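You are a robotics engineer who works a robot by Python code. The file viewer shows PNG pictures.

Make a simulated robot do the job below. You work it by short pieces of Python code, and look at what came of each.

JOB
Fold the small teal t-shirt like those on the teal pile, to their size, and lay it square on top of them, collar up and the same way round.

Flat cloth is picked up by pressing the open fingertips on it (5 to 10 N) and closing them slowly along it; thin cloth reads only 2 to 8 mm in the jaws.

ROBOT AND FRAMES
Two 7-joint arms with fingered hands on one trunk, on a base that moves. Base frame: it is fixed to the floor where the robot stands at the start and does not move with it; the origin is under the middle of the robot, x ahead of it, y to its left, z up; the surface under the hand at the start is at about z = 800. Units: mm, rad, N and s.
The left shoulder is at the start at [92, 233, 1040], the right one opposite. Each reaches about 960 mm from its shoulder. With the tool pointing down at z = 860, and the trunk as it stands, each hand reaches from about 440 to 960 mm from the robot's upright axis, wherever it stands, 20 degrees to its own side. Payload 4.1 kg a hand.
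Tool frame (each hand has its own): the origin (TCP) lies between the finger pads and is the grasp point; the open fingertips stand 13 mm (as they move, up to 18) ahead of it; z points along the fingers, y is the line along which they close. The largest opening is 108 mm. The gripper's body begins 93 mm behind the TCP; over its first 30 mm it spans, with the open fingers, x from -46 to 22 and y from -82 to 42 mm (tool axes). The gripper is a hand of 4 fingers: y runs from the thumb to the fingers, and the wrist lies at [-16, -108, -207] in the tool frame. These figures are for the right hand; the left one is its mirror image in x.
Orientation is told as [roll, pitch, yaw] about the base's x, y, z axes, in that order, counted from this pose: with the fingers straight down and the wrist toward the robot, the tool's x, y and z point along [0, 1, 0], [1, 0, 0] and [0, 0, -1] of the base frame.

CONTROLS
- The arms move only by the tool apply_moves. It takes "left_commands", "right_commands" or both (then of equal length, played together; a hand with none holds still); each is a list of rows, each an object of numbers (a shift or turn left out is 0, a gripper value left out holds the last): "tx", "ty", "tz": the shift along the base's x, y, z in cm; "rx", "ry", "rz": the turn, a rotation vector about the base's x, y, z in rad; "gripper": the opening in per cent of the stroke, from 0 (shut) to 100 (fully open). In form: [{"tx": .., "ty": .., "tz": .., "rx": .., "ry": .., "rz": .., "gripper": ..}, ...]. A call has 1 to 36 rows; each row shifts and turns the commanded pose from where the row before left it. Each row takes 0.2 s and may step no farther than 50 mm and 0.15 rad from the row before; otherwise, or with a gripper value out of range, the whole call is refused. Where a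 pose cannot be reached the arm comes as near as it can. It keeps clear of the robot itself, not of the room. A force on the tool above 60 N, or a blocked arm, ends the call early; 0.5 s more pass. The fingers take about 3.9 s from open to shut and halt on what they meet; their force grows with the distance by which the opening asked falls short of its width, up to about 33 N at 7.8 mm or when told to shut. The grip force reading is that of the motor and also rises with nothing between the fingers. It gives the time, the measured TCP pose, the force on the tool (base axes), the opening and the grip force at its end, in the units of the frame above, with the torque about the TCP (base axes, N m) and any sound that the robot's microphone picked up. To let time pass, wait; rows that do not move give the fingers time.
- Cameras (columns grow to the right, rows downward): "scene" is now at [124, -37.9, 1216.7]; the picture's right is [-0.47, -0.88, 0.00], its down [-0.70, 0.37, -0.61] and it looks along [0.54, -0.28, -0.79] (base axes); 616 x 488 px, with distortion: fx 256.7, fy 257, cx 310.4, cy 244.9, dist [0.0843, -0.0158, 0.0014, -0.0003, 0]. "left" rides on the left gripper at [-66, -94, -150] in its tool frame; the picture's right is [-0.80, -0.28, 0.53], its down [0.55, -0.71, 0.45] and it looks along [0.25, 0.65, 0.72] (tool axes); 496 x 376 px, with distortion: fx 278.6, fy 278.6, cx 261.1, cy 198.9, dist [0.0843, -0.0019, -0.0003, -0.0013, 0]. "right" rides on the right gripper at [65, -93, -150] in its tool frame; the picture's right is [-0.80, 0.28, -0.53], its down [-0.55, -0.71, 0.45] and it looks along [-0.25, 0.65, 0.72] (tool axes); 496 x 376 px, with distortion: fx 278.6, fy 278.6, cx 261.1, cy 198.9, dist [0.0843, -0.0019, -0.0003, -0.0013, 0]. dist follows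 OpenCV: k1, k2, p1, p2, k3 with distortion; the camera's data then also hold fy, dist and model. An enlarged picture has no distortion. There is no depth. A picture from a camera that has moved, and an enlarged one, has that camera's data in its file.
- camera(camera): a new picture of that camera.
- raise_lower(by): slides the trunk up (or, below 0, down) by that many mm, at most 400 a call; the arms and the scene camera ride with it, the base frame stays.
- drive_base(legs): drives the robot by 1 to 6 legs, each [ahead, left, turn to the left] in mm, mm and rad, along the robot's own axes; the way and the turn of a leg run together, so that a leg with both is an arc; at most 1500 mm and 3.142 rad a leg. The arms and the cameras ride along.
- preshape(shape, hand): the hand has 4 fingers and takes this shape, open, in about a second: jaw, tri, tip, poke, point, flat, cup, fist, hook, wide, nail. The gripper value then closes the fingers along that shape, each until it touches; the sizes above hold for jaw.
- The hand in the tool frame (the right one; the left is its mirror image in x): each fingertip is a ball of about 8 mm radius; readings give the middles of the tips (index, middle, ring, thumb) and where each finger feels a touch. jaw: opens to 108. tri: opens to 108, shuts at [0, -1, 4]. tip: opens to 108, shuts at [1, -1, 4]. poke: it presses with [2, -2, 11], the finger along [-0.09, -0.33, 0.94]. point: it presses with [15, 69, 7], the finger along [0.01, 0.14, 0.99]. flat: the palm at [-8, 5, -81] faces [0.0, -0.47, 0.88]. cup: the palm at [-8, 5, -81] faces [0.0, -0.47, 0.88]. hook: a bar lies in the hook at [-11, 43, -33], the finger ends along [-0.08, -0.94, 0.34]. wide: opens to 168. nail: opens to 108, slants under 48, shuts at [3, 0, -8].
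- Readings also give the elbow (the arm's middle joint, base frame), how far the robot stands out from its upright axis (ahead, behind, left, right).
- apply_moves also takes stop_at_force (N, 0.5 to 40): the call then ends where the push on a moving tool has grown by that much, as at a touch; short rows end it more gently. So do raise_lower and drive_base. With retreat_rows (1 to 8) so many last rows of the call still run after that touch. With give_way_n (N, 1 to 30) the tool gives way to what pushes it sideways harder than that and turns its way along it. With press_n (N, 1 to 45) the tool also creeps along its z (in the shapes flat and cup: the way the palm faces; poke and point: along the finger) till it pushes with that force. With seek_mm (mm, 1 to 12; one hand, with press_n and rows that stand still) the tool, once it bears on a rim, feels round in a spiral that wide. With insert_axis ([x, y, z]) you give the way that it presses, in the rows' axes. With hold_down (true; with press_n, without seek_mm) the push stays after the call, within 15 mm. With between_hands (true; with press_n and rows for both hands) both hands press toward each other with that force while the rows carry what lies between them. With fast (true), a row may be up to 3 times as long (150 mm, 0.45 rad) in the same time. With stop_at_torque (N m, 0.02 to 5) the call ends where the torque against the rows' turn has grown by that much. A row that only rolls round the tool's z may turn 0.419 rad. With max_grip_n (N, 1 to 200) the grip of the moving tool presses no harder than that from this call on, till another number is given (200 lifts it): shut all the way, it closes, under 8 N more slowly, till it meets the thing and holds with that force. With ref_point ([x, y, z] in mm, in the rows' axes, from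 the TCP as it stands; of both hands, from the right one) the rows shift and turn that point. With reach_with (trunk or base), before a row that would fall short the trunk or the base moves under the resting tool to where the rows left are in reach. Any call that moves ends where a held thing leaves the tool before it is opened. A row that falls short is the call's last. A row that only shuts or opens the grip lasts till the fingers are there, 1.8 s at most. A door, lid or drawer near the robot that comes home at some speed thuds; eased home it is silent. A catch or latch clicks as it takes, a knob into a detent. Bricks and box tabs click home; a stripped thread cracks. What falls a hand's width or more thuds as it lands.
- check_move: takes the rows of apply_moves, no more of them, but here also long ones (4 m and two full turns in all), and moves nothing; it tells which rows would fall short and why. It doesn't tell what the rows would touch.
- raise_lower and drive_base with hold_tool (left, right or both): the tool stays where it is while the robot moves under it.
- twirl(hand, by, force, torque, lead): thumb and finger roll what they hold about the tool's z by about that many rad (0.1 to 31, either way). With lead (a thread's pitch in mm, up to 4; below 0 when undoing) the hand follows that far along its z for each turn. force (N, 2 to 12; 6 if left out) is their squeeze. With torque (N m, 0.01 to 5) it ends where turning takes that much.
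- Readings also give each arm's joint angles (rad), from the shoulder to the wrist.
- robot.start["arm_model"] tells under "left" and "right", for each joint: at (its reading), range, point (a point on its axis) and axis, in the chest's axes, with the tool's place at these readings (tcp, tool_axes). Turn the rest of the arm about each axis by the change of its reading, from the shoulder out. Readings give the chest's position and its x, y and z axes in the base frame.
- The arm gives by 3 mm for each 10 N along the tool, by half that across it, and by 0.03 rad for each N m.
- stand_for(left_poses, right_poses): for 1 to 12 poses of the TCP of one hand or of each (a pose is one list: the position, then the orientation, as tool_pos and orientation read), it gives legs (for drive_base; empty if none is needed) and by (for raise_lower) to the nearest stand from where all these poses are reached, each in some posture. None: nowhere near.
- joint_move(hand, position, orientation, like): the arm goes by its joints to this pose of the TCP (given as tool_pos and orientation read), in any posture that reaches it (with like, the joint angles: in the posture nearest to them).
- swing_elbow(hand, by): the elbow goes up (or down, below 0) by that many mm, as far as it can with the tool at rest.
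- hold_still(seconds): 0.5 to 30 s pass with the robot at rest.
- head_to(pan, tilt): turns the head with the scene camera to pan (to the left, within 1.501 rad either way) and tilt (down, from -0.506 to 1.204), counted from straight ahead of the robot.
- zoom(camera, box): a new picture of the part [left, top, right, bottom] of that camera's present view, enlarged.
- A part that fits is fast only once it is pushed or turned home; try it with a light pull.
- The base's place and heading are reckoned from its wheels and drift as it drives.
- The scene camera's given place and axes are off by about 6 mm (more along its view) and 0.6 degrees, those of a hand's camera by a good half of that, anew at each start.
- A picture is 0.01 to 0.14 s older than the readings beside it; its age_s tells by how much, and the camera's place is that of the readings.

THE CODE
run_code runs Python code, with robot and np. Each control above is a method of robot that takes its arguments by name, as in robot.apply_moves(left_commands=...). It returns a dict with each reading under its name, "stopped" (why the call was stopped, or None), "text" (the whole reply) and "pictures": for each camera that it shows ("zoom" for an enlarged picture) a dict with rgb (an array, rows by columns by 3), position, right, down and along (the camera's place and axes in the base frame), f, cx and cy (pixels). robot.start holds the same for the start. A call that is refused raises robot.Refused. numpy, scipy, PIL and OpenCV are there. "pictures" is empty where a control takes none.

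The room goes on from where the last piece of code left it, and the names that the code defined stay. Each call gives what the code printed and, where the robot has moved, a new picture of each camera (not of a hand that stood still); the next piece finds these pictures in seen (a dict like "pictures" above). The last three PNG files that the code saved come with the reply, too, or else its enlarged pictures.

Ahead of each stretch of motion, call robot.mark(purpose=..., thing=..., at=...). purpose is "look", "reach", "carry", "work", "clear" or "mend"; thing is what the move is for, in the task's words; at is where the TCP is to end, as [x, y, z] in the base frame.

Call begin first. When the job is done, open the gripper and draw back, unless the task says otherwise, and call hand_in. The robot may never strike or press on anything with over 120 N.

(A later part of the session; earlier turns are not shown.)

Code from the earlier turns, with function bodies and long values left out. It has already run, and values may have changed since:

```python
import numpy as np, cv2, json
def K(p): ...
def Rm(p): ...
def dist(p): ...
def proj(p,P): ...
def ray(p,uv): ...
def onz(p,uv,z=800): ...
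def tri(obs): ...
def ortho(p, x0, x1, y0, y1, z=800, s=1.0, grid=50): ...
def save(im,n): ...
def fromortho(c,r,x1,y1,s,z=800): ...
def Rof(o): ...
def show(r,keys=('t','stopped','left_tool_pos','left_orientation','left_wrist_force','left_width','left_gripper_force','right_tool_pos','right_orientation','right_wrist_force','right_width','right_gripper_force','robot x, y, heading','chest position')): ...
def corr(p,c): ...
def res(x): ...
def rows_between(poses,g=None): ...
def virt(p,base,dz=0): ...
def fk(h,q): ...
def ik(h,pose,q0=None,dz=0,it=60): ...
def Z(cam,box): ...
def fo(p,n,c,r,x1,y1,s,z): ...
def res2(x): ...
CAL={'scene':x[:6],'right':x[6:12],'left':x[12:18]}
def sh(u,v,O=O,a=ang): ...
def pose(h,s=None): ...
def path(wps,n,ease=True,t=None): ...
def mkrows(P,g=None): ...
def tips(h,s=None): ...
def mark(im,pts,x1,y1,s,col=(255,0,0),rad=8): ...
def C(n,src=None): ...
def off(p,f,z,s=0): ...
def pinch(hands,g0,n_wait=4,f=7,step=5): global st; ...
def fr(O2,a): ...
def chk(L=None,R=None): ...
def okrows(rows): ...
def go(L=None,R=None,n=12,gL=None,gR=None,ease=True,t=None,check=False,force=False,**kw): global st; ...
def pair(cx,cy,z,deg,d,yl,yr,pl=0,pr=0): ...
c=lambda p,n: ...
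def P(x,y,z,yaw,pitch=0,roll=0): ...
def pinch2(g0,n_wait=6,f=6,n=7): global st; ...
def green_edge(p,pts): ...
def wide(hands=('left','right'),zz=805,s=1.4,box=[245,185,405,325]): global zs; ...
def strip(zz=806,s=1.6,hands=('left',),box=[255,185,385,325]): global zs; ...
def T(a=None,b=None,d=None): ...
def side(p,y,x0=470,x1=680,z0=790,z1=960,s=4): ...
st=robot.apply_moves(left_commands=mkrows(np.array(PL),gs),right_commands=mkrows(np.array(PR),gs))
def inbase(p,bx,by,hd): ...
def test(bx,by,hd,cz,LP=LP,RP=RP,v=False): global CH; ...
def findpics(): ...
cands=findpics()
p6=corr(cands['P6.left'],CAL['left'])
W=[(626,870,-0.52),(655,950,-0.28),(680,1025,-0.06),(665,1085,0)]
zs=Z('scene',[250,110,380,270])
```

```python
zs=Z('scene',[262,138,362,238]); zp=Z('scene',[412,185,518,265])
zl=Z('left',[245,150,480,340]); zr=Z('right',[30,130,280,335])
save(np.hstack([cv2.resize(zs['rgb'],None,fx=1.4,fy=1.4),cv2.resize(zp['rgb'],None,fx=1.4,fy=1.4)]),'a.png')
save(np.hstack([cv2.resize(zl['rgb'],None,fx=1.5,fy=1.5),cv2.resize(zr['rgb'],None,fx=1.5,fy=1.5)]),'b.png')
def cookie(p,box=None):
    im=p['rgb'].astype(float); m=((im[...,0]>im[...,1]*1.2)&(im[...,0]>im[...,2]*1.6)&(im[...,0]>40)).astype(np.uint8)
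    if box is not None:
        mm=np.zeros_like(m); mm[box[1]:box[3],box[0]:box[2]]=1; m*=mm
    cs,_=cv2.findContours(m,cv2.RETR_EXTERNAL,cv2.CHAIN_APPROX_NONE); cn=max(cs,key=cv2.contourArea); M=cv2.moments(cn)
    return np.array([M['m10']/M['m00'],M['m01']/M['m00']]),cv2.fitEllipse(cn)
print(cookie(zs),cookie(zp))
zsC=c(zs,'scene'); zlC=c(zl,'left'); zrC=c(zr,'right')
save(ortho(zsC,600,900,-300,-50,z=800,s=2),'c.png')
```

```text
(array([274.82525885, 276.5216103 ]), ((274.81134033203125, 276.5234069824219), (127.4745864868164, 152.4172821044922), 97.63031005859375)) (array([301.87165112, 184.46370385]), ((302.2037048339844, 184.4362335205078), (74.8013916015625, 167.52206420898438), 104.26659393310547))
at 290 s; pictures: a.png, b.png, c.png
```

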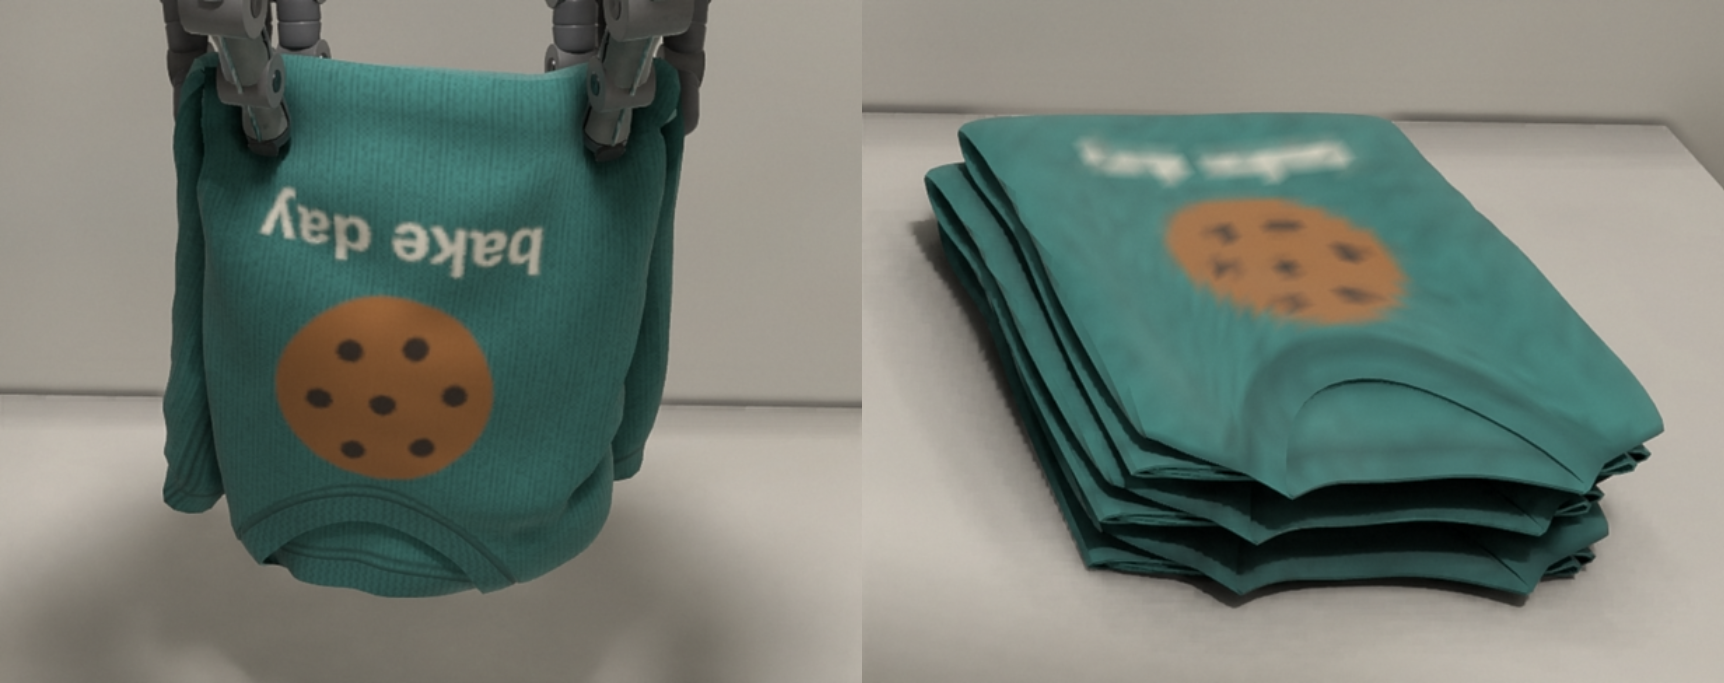

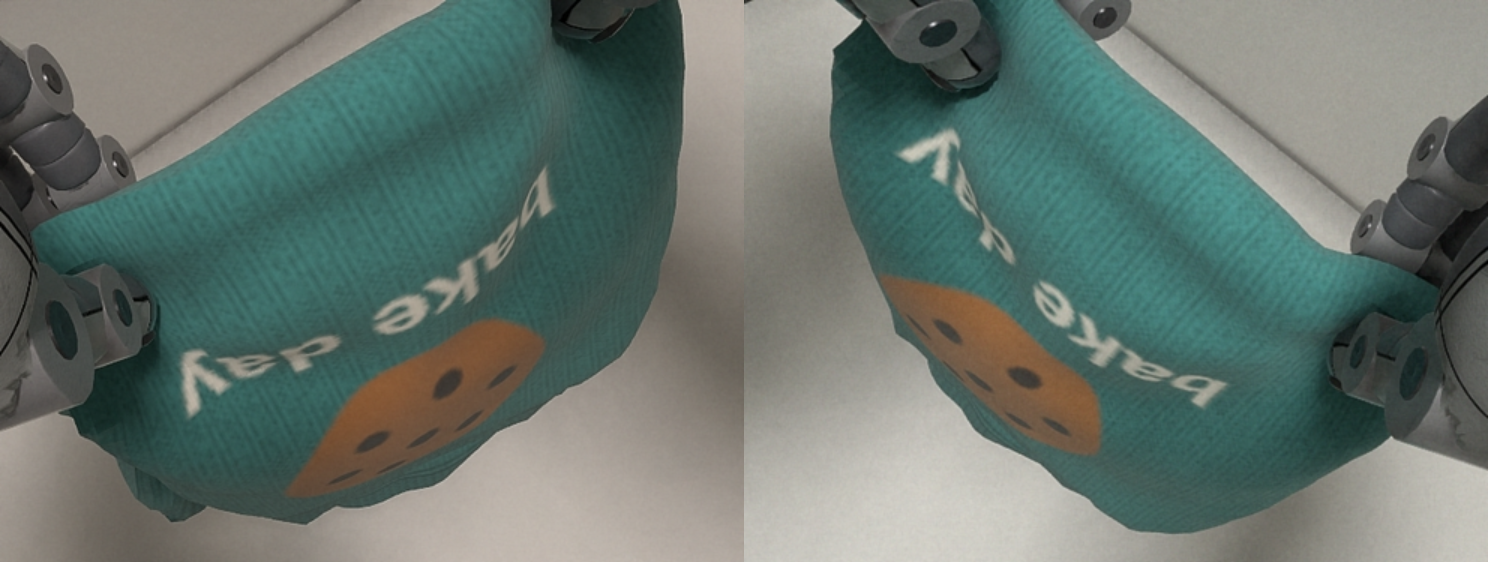

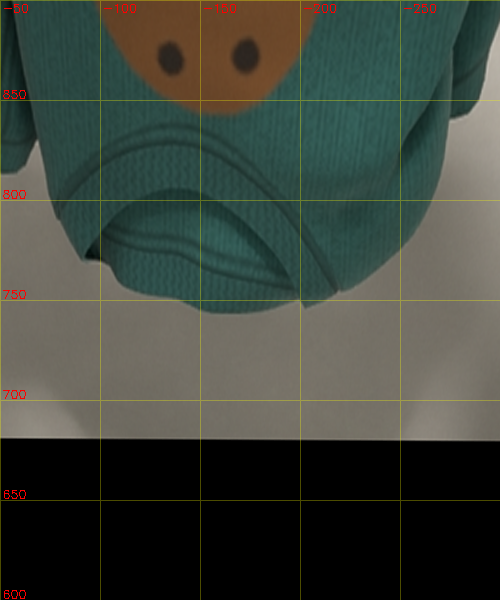

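```python
def T3(s_,l_,r_):
    o=[(zsC,np.array(s_)/1.4)]
    if l_: o.append((zlC,np.array(l_)/1.5))
    if r_: o.append((zrC,(np.array(r_)-[744,0])/1.5))
    X,e=tri(o); print(np.round(X,1),e); return X
T3((349,350),(372,441),(948,332)); T3((415,348),(448,383),(1024,377)); T3((382,405),(424,438),(980,380)); T3((455,396),(502,376),(1057,428))
def onx(p,uv,x):
    d=ray(p,uv); o=np.array(p['position'],float); return o+d*(x-o[0])/d[0]
for nm,uv in [('top mid',(430,68)),('cookie',(384,387)),('front neck',(370,521)),('back neck',(400,597)),('tipL',(262,565)),('tipR',(481,591)),('shR',(610,510)),('shL',(232,525)),('hemL',(185,511)),('hemR',(630,478)),('edgeL',(172,250)),('edgeR',(672,300))]:
    print(nm,[np.round(onx(zsC,np.array(uv)/1.4,x)[1:]).tolist() for x in (630,650,670,700)])
sc=C('scene'); save(ortho(c(Z('scene',[250,180,380,280]),'scene'),580,860,-320,-30,z=800,s=2.5),'c.png')
zpC=c(zp,'scene'); save(ortho(zpC,560,880,-790,-510,z=852,s=2.5),'a.png')
```

```text
[ 632.2 -146.3 1007.1] [array([ 1.4, -0. ]), array([-2.2, -0. ]), array([-0.9,  0.9])]
[ 633.5 -170.4 1007.3] [array([ 1.3, -0.5]), array([-3.2,  0.6]), array([-0.2,  1.9])]
[ 632.5 -157.9  983.3] [array([ 1.2, -0.3]), array([-3.2, -0.7]), array([-1.2,  2.2])]
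[ 633.1 -185.1  986.8] [array([ 0.7, -0.4]), array([-2.3,  0.2]), array([-0.1,  1.5])]
top mid [[-175.0, 1113.0], [-175.0, 1105.0], [-175.0, 1096.0], [-176.0, 1083.0]]
cookie [[-158.0, 993.0], [-158.0, 980.0], [-157.0, 967.0], [-157.0, 948.0]]
front neck [[-152.0, 931.0], [-151.0, 916.0], [-150.0, 901.0], [-149.0, 879.0]]
back neck [[-163.0, 892.0], [-163.0, 876.0], [-163.0, 860.0], [-162.0, 835.0]]
tipL [[-108.0, 909.0], [-105.0, 894.0], [-103.0, 878.0], [-100.0, 854.0]]
tipR [[-196.0, 895.0], [-197.0, 879.0], [-198.0, 863.0], [-200.0, 839.0]]
shR [[-246.0, 936.0], [-249.0, 921.0], [-252.0, 906.0], [-256.0, 884.0]]
shL [[-97.0, 929.0], [-94.0, 914.0], [-92.0, 899.0], [-88.0, 877.0]]
hemL [[-79.0, 936.0], [-76.0, 922.0], [-73.0, 907.0], [-68.0, 885.0]]
hemR [[-253.0, 951.0], [-256.0, 937.0], [-259.0, 923.0], [-263.0, 901.0]]
edgeL [[-85.0, 1049.0], [-82.0, 1038.0], [-79.0, 1027.0], [-74.0, 1011.0]]
edgeR [[-262.0, 1028.0], [-265.0, 1017.0], [-268.0, 1005.0], [-273.0, 988.0]]
at 290 s; pictures: c.png, a.png
```

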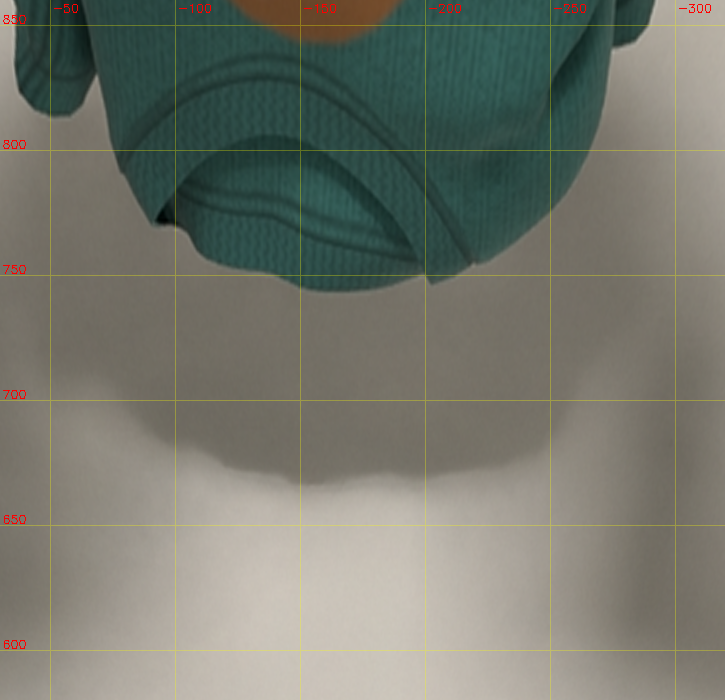

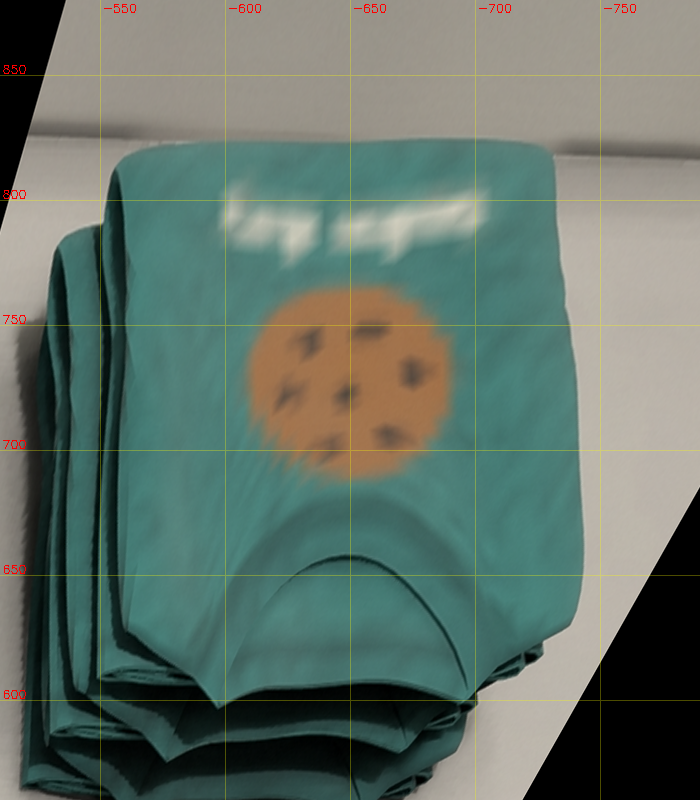

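```python
def toworld(q,bx,by,hd):
    q=np.array(q,float).copy(); cs,sn=np.cos(hd),np.sin(hd); x,y=q[:2]
    q[0]=bx+cs*x-sn*y; q[1]=by+sn*x+cs*y; q[5]+=hd; return q
tgt=(75,-260,-0.3); cur=st['robot x, y, heading']
Lp=toworld(inbase(P(575,-594,1098,-8,0,-0.1),*tgt),*cur); Rp=toworld(inbase(P(575,-716,1098,8,0,0.1),*tgt),*cur)
print(np.round(Lp,2),np.round(Rp,2))
go([Lp],[Rp],n=14)
print(st['stands out'],st['left_elbow'],st['right_elbow'],st['left_joint angles'],st['right_joint angles'])
```

```text
[ 4.9786e+02 -3.4975e+02  1.0980e+03 -1.0000e-01  0.0000e+00  1.6000e-01] [ 5.3356e+02 -4.6641e+02  1.0980e+03  1.0000e-01  0.0000e+00  4.4000e-01]
t 294.0
stopped None
left_tool_pos [498.0, -350.1, 1099.0]
left_orientation [-0.096, 0.0, 0.152]
left_wrist_force [-0.9, -1.3, -1.1]
left_width 5.1
left_gripper_force 32.8
right_tool_pos [532.1, -466.3, 1098.0]
right_orientation [0.103, 0.0, 0.436]
right_wrist_force [-1.2, 1.5, 0.2]
right_width 4.5
right_gripper_force 33.5
robot x, y, heading [-78.0, -176.7, -0.003]
chest position [-70.9, -177.9, 1138.9]
[670.0, 290.0, 300.0, 650.0] [384.0, 13.0, 1267.0] [163.0, -740.0, 1288.0] [1.831, 0.353, -1.237, 1.798, 1.203, -1.723, 1.97] [1.686, 1.55, -1.421, 2.1, 1.689, -0.927, 0.56]
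at 294 s; pictures: scene, right, left
```

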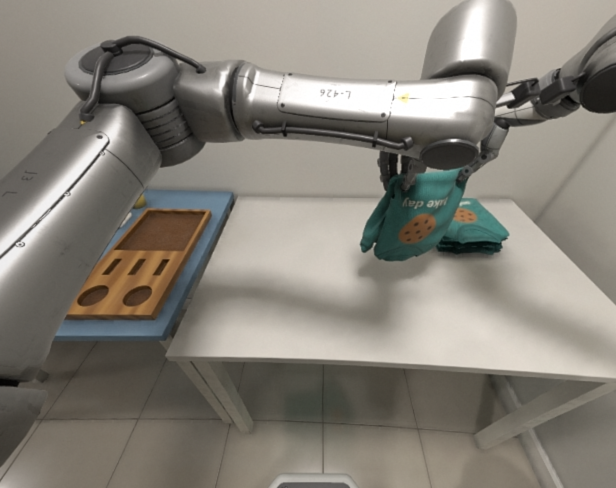

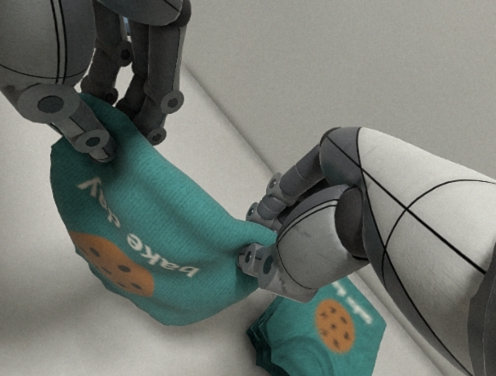

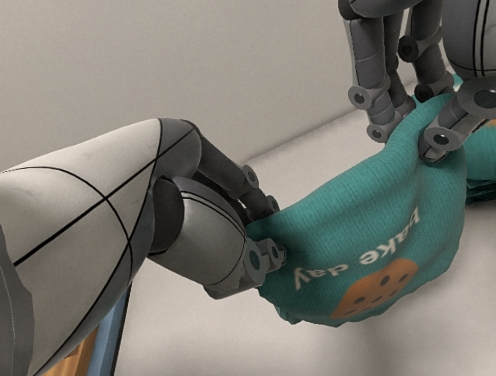

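```python
zs0=Z('scene',[345,160,520,275]); save(cv2.resize(zs0['rgb'],None,fx=1.6,fy=1.6),'a.png')
zr0=Z('right',[235,265,400,376]); save(zr0['rgb'],'b.png')
zr0C=c(zr0,'right')
u,_=cookie(zr0); u2,_=cookie(zp); print(tri([(zr0C,u),(zpC,u2)]))
d=np.array(tgt[:2])-cur[:2]; th=tgt[2]-cur[2]; a_=-(cur[2]+th/2)
leg=np.array([[np.cos(a_),-np.sin(a_)],[np.sin(a_),np.cos(a_)]])@d/np.sinc(th/2/np.pi)
print(leg,th)
st=robot.drive_base(legs=[[float(leg[0]),float(leg[1]),float(th)]]); show(st); print(st['stands out'],st['right_elbow'])
```

```text
(array([ 720.7985726 , -644.35378233,  857.40744406]), [array([0.2, 1.7]), array([-1.6, -0.8])])
[164.42288782 -59.47328014] -0.297
t 296.9
stopped None
left_tool_pos [574.5, -592.4, 1099.1]
left_orientation [-0.096, -0.002, -0.135]
left_wrist_force [0.0, -0.5, 0.2]
left_width 5.1
left_gripper_force 33.4
right_tool_pos [572.7, -713.5, 1098.4]
right_orientation [0.106, 0.0, 0.141]
right_wrist_force [-0.2, 1.2, 0.0]
right_width 4.5
right_gripper_force 33.0
robot x, y, heading [74.7, -259.2, -0.299]
chest position [80.9, -262.2, 1138.9]
[670.0, 290.0, 300.0, 650.0] [140.0, -868.0, 1288.0]
at 297 s; pictures: scene, right, left, a.png, b.png
```

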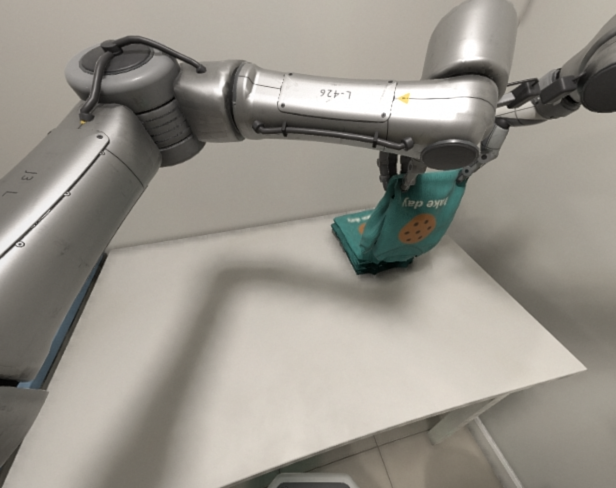

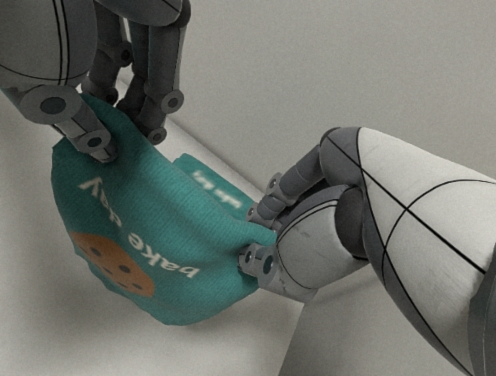

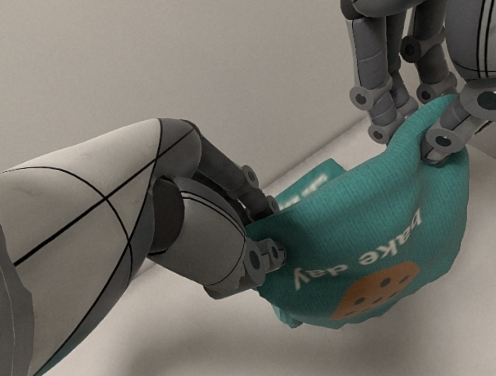

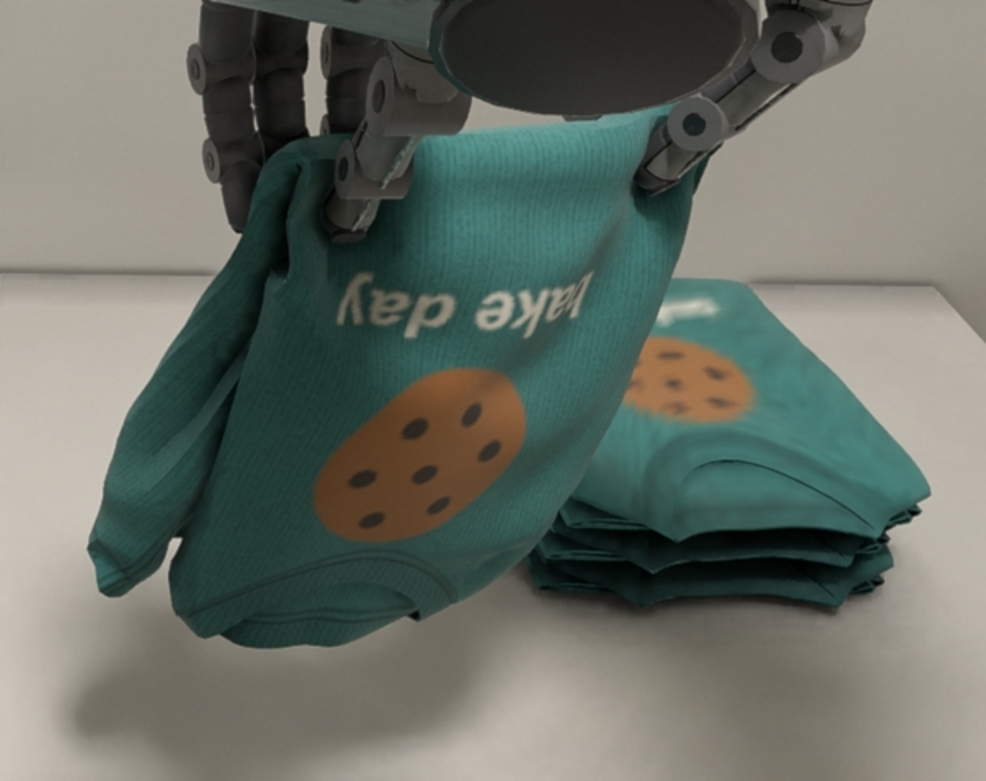

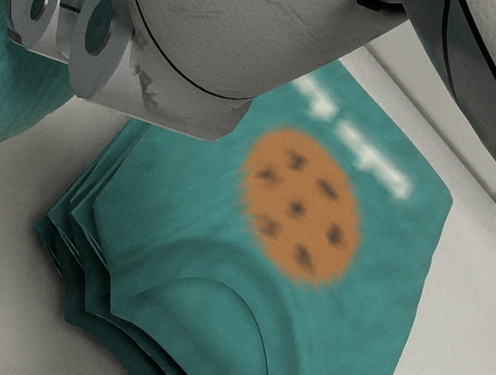

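```python
zs1=Z('scene',[320,165,480,290]); zl1=Z('left',[255,140,375,230]); zr1=Z('right',[160,140,280,230])
S1,L1,R1=c(zs1,'scene'),c(zl1,'left'),c(zr1,'right')
a=[ortho(p,560,900,-780,-520,z=855,s=2) for p in (zpC,zr0C,S1)]
b=[ortho(p,560,900,-780,-520,z=855,s=2) for p in (L1,R1,C('right'))]
save(np.hstack(a),'a.png'); save(np.hstack(b),'b.png'); save(cv2.resize(zs1['rgb'],None,fx=1.6,fy=1.6),'c.png')
```

```text
at 300 s; pictures: a.png, b.png, c.png
```

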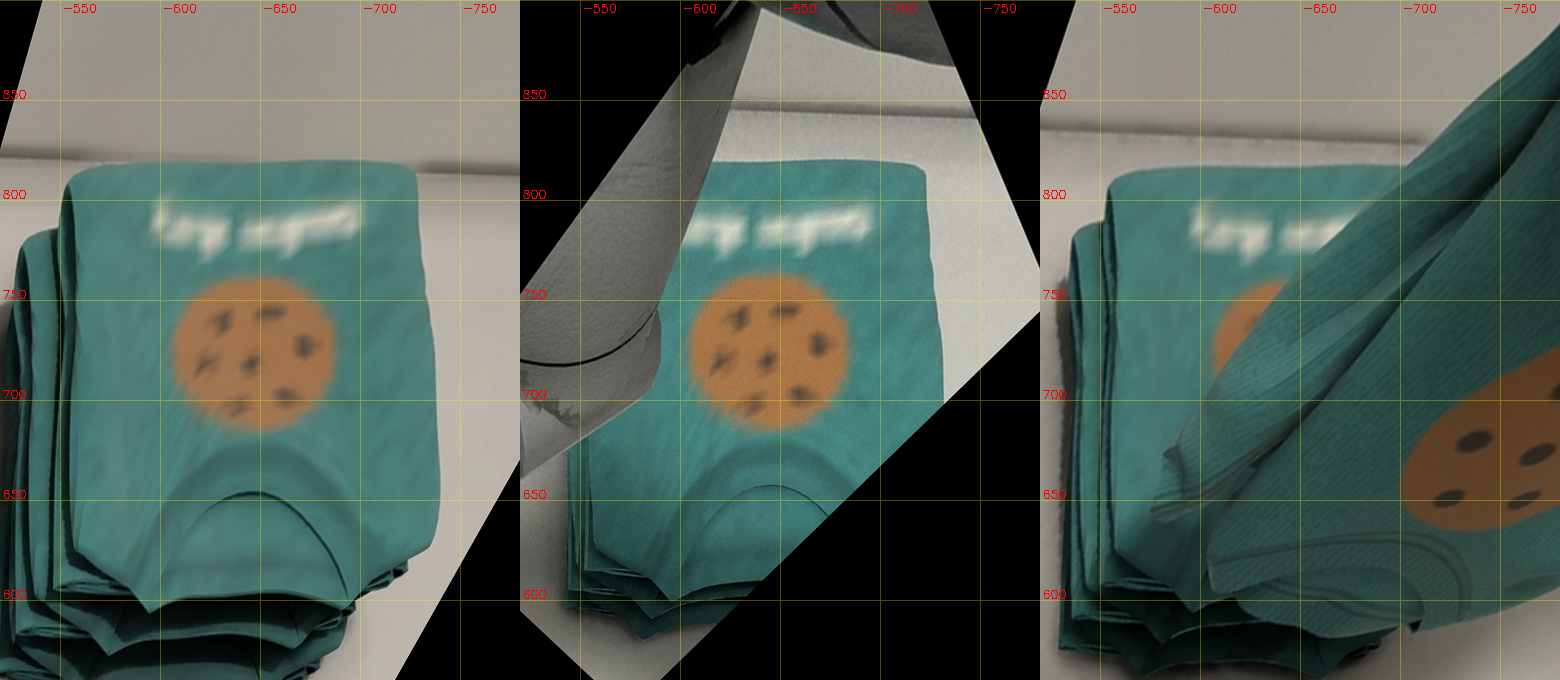

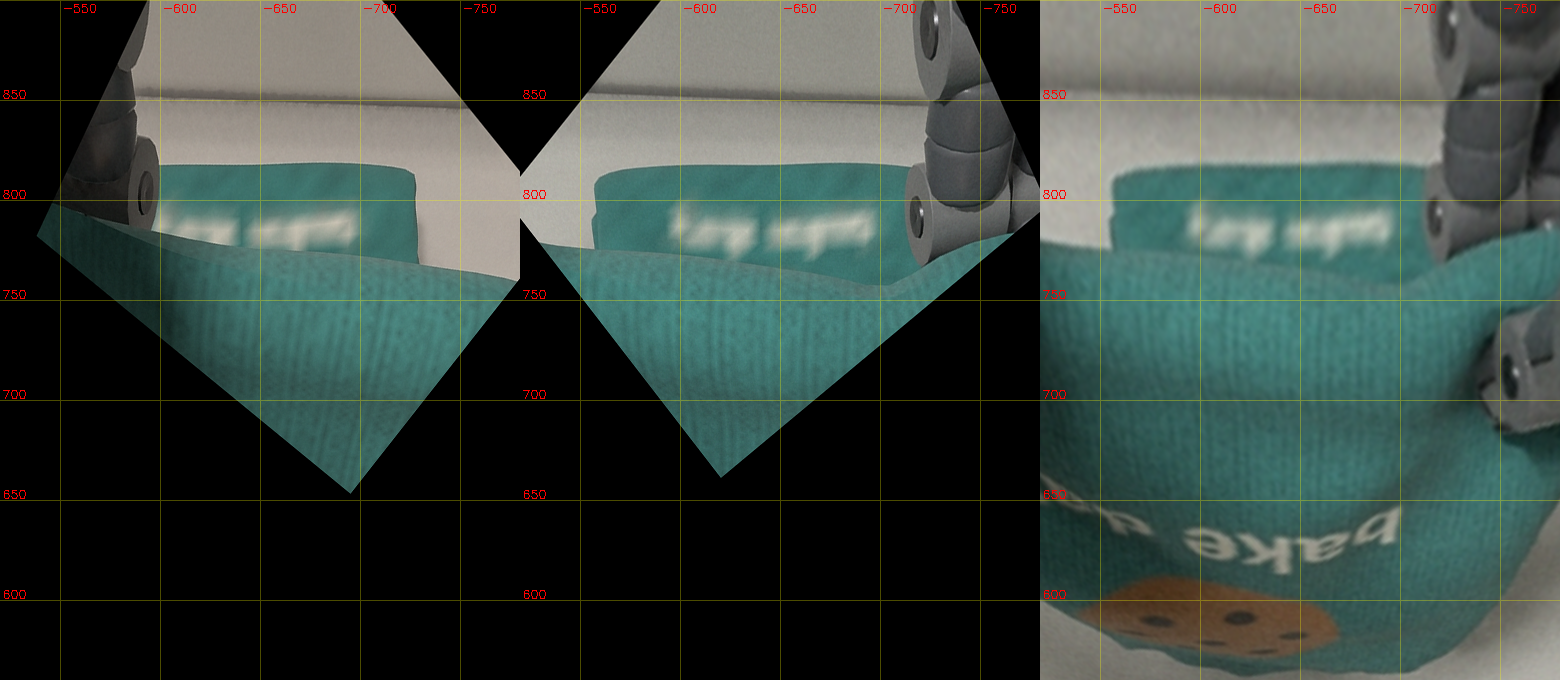

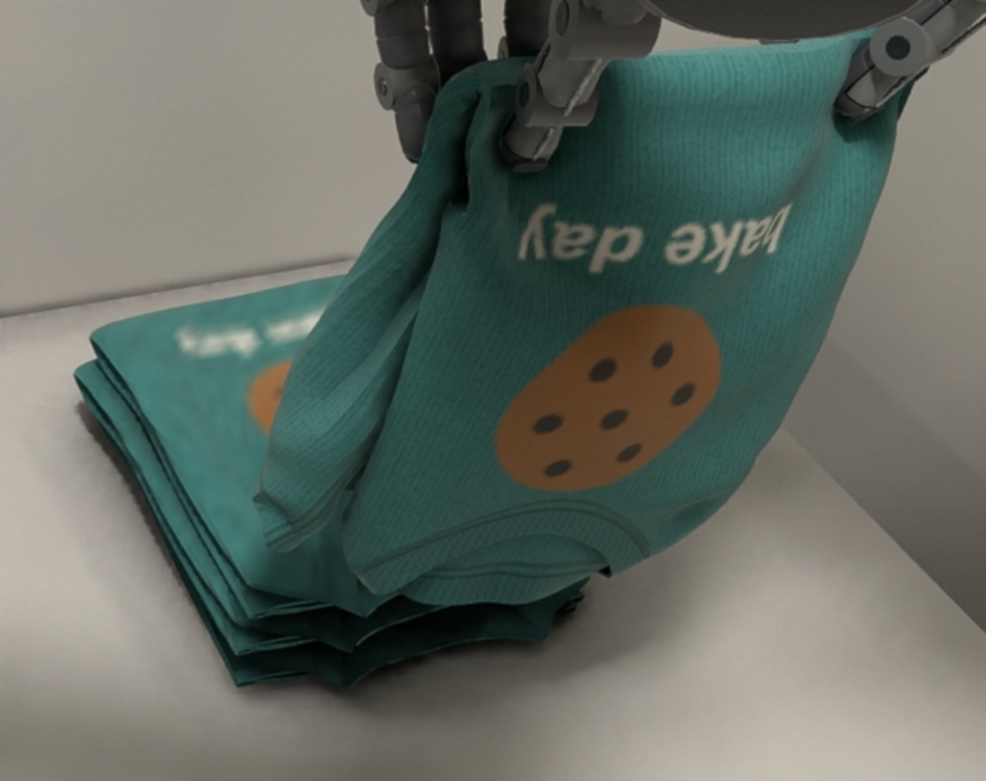

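```python
A=dict(zsC); A['position']=np.array(zsC['position'])+[-92.1,-476,14.3]
mid=(pose('left')[:3]+pose('right')[:3])/2
for nm,u1,u2 in [('chip c',(382,405),(613,419)),('chip L',(319,398),(547,424)),('hemL',(178,511),(275,551)),('hemL2',(164,497),(255,497)),('tipL',(262,565),(378,596)),('ribL',(238,537),(360,577)),('tipR',(481,591),(607,576)),('ribR',(514,582),(650,558)),('frontneck',(370,521),(535,532))]:
    X,e=tri([(A,np.array(u1)/1.4),(S1,np.array(u2)/1.6)]); print(nm,np.round(X-mid),e)
```

```text
chip c [ -33.   20. -101.] [array([ 0.1, -0.4]), array([-0.1,  0.4])]
chip L [ -30.   43. -100.] [array([ 0.2, -0.5]), array([-0.1,  0.5])]
hemL [  16.  109. -186.] [array([ 0.4, -1. ]), array([-0.2,  1. ])]
hemL2 [  30.  113. -179.] [array([  4.4, -13.4]), array([-1.9, 13.6])]
tipL [  -5.   73. -200.] [array([-0.2,  0.5]), array([ 0.1, -0.5])]
ribL [  -3.   82. -187.] [array([-0.6,  1.5]), array([ 0.3, -1.5])]
tipR [ -19.  -20. -203.] [array([-0.3,  0.7]), array([ 0.1, -0.7])]
ribR [ -23.  -34. -194.] [array([ 0.2, -0.4]), array([-0.1,  0.4])]
frontneck [ -23.   26. -163.] [array([ 0.1, -0.3]), array([-0.1,  0.3])]
at 300 s; pictures: none, as the robot has not moved
```

```python
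def LR(x,z,cy=-648,rot=4.0,pitch=0,d=122,xf=808):
    y=cy-(xf-x)*np.tan(np.radians(rot)); e=np.array([-np.sin(np.radians(rot)),np.cos(np.radians(rot))])*d/2
    return P(x+e[0],y+e[1],z,-8+rot,pitch,-0.1),P(x-e[0],y-e[1],z,8+rot,pitch,0.1)
Wall=[(588,1062),(610,1040),(660,992),(720,942),(775,902),(808,880),(822,890),(815,960)]
chk([LR(*w)[0] for w in Wall],[LR(*w)[1] for w in Wall])
W=Wall[:4]
go([LR(*w)[0] for w in W],[LR(*w)[1] for w in W],n=16)
zs2=Z('scene',[315,170,465,290]); save(cv2.resize(zs2['rgb'],None,fx=1.6,fy=1.6),'c.png')
a=[ortho(p,540,860,-780,-510,z=868,s=2) for p in (c(zs2,'scene'),corr(robot.camera(camera='left')['pictures']['left'],CAL['left']),corr(robot.camera(camera='right')['pictures']['right'],CAL['right']))]
save(np.hstack(a),'a.png')
```

```text
every row is in reach
t 303.3
stopped None
left_tool_pos [716.1, -593.7, 941.4]
left_orientation [-0.098, 0.004, -0.07]
left_wrist_force [-3.0, -0.7, 0.6]
left_width 5.1
left_gripper_force 33.2
right_tool_pos [724.5, -715.0, 941.5]
right_orientation [0.099, 0.0, 0.206]
right_wrist_force [-1.2, 0.1, 1.6]
right_width 4.5
right_gripper_force 33.0
robot x, y, heading [74.7, -259.1, -0.299]
chest position [82.1, -262.1, 1138.6]
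at 304 s; pictures: scene, right, left, c.png, a.png
```

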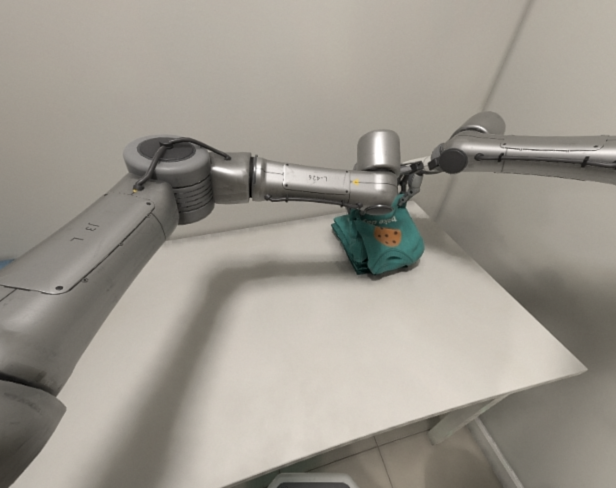

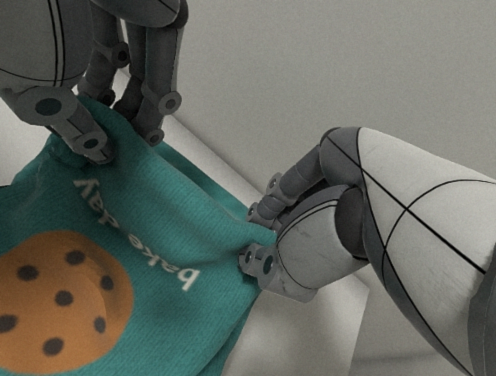

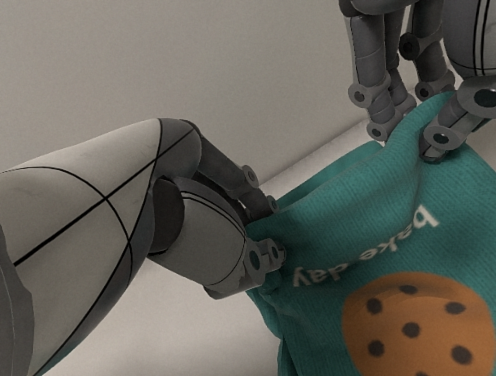

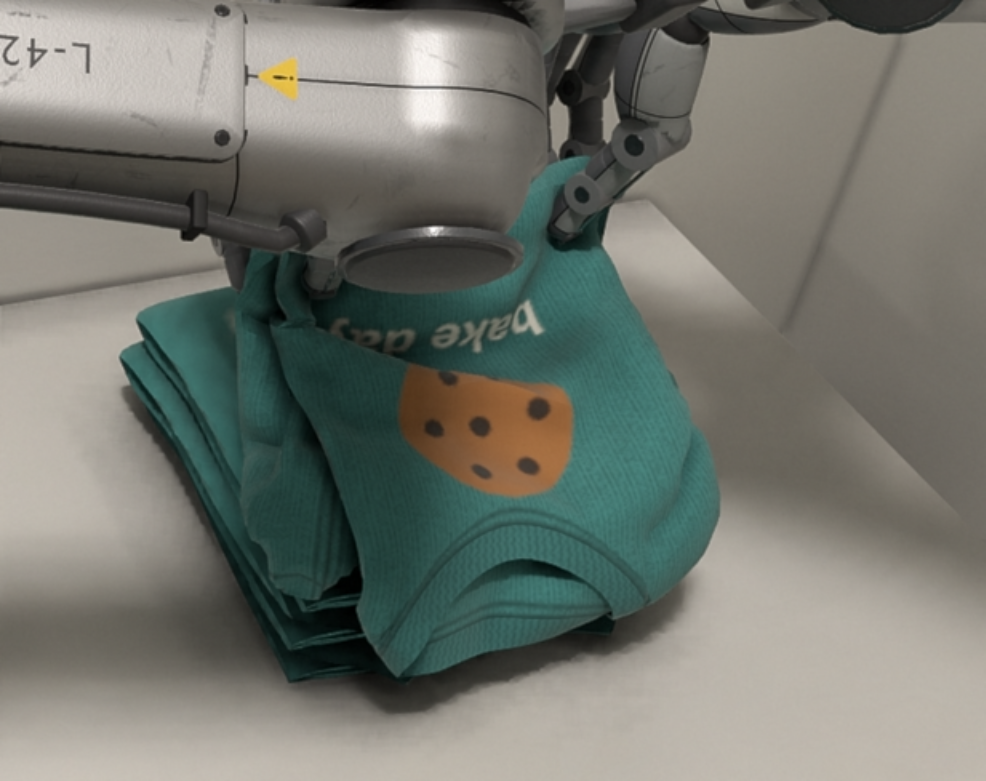

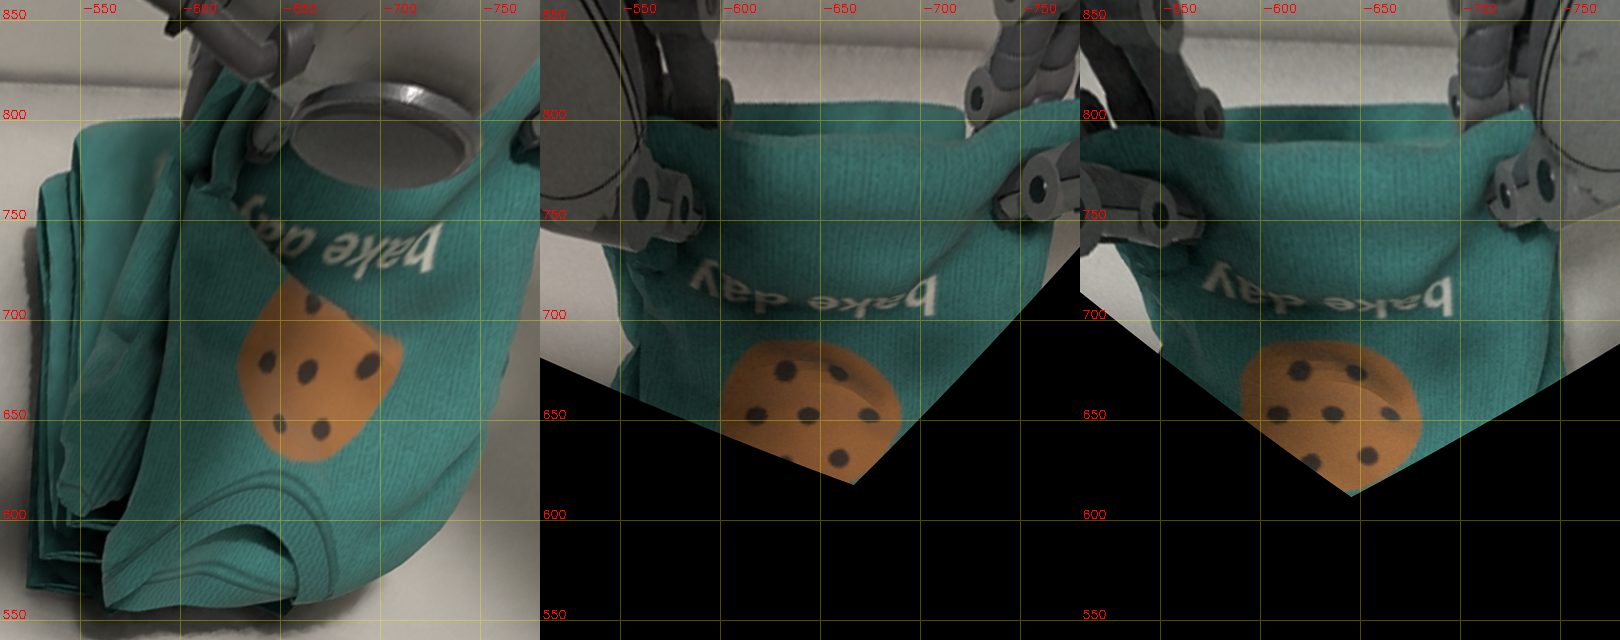

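```python
W=[(775,908),(808,884)]
go([LR(*w)[0] for w in W],[LR(*w)[1] for w in W],n=9)
zs2=Z('scene',[315,180,450,290]); save(cv2.resize(zs2['rgb'],None,fx=1.6,fy=1.6),'c.png')
a=[ortho(p,540,860,-780,-510,z=875,s=2) for p in (c(zs2,'scene'),corr(robot.camera(camera='left')['pictures']['left'],CAL['left']),corr(robot.camera(camera='right')['pictures']['right'],CAL['right']))]
save(np.hstack(a),'a.png')
```

```text
t 307.4
stopped None
left_tool_pos [803.2, -586.6, 885.3]
left_orientation [-0.1, -0.003, -0.07]
left_wrist_force [-3.9, -2.6, 2.2]
left_width 5.1
left_gripper_force 32.6
right_tool_pos [811.8, -709.1, 886.1]
right_orientation [0.103, 0.0, 0.216]
right_wrist_force [-1.3, 0.1, 4.7]
right_width 4.5
right_gripper_force 33.2
robot x, y, heading [74.6, -259.1, -0.299]
chest position [81.6, -261.6, 1138.0]
at 308 s; pictures: scene, right, left, c.png, a.png
```

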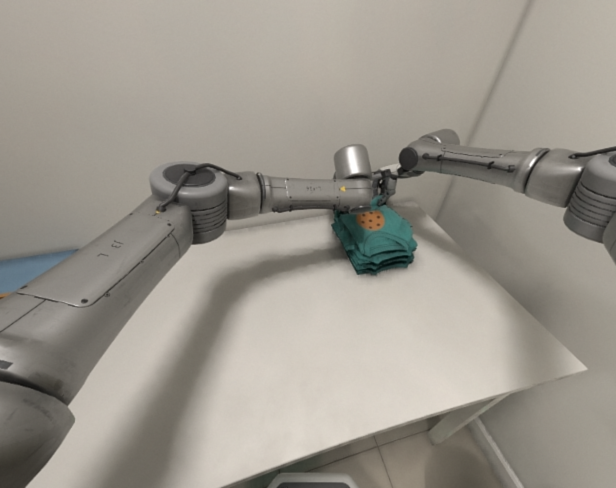

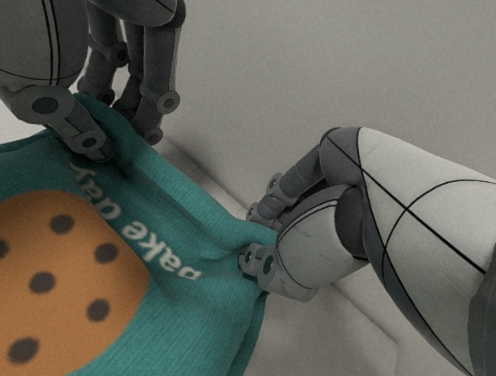

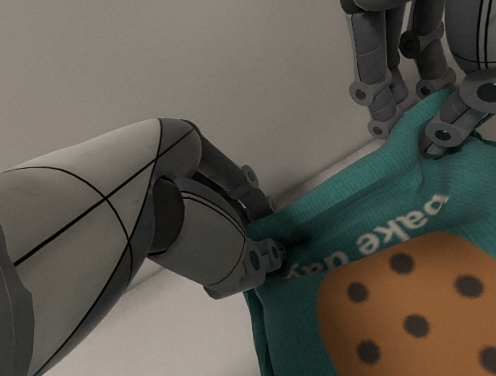

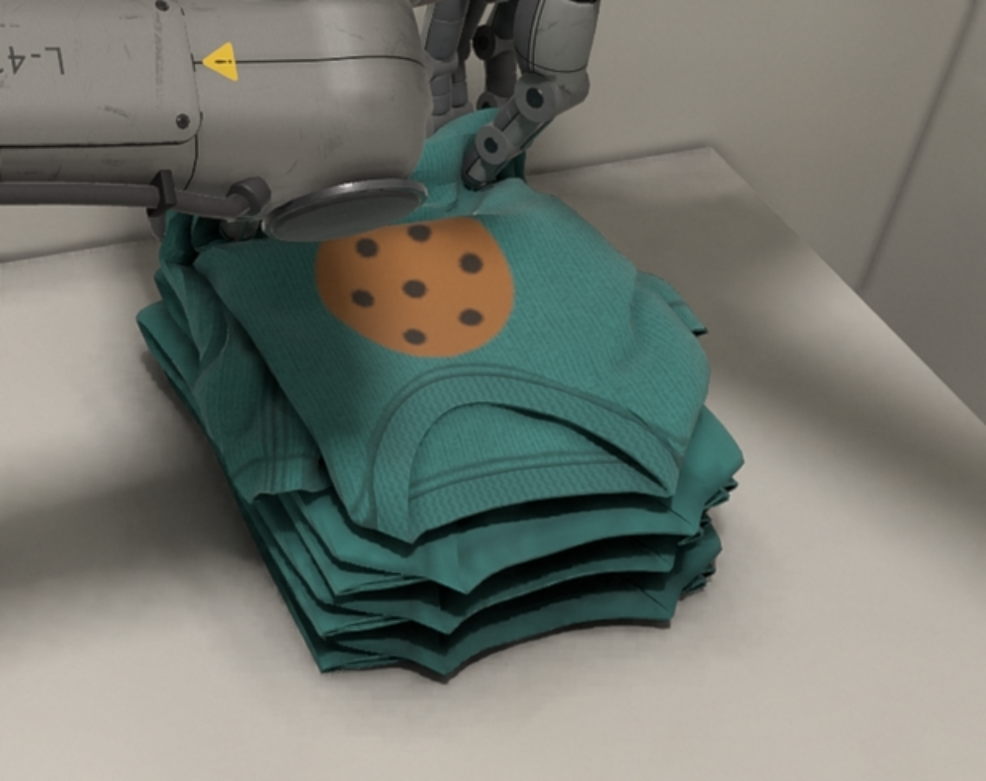

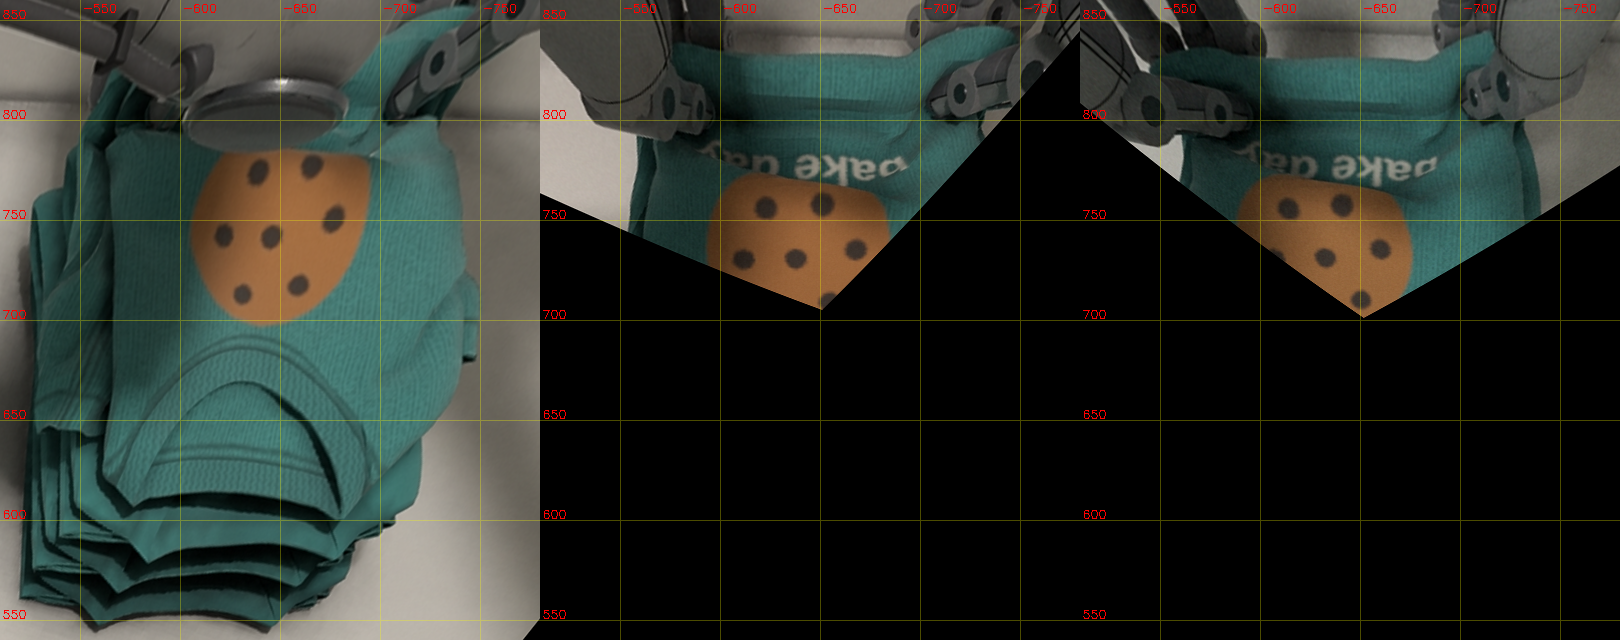

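```python
robot.mark(purpose='clear',thing='folded teal t-shirt on the pile',at=[700,-480,1000])
xs=[(809,884,6),(812,884,12),(815,884,18),(818,885,24),(821,887,30),(822,890,30),(822,896,30),(823,906,30),(823,920,30),(820,938,30)]
PL=[pose('left')]+[LR(x,z,xf=x)[0] for x,z,g in xs]; PR=[pose('right')]+[LR(x,z,xf=x)[1] for x,z,g in xs]
gs=[g for x,z,g in xs]
Le=[P(790,-555,975,-12,0,-0.07),P(700,-480,1000,-28,0,0)]; Re=[P(790,-735,975,18,0,0.07),P(690,-780,1000,28,0,0)]
PL=np.vstack([PL,path([PL[-1]]+Le,9)[1:]]); PR=np.vstack([PR,path([PR[-1]]+Re,9)[1:]]); gs=gs+[30]*9
a=dict(left_commands=mkrows(PL,gs),right_commands=mkrows(PR,gs))
print(okrows(a['left_commands']),okrows(a['right_commands']))
t=robot.check_move(**a)['text']; print('\n'.join(l for l in t.split('\n') if 'fingertips at' not in l))
if 'fall short' not in t:
    st=robot.apply_moves(**a); show(st); print(st['right_elbow'],st['stands out'])
    zs2=Z('scene',[315,180,450,290]); save(cv2.resize(zs2['rgb'],None,fx=1.6,fy=1.6),'c.png')
    a=[ortho(p,540,880,-790,-500,z=872,s=1.9) for p in (c(zs2,'scene'),corr(robot.camera(camera='left')['pictures']['left'],CAL['left']),corr(robot.camera(camera='right')['pictures']['right'],CAL['right']))]
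    save(np.hstack(a),'a.png')
```

```text
True True
every row is in reach
t 312.4
stopped None
left_tool_pos [700.6, -480.4, 999.4]
left_orientation [-0.003, -0.002, -0.489]
left_wrist_force [0.6, -3.1, -2.5]
left_width 34.2
left_gripper_force 0.1
right_tool_pos [690.5, -779.6, 997.5]
right_orientation [0.002, -0.002, 0.484]
right_wrist_force [0.4, -0.5, 0.4]
right_width 34.2
right_gripper_force 0.1
robot x, y, heading [74.7, -259.1, -0.299]
chest position [82.0, -261.6, 1138.7]
[254.0, -853.0, 1223.0] [810.0, 290.0, 400.0, 590.0]
at 312 s; pictures: scene, right, left, c.png, a.png
```

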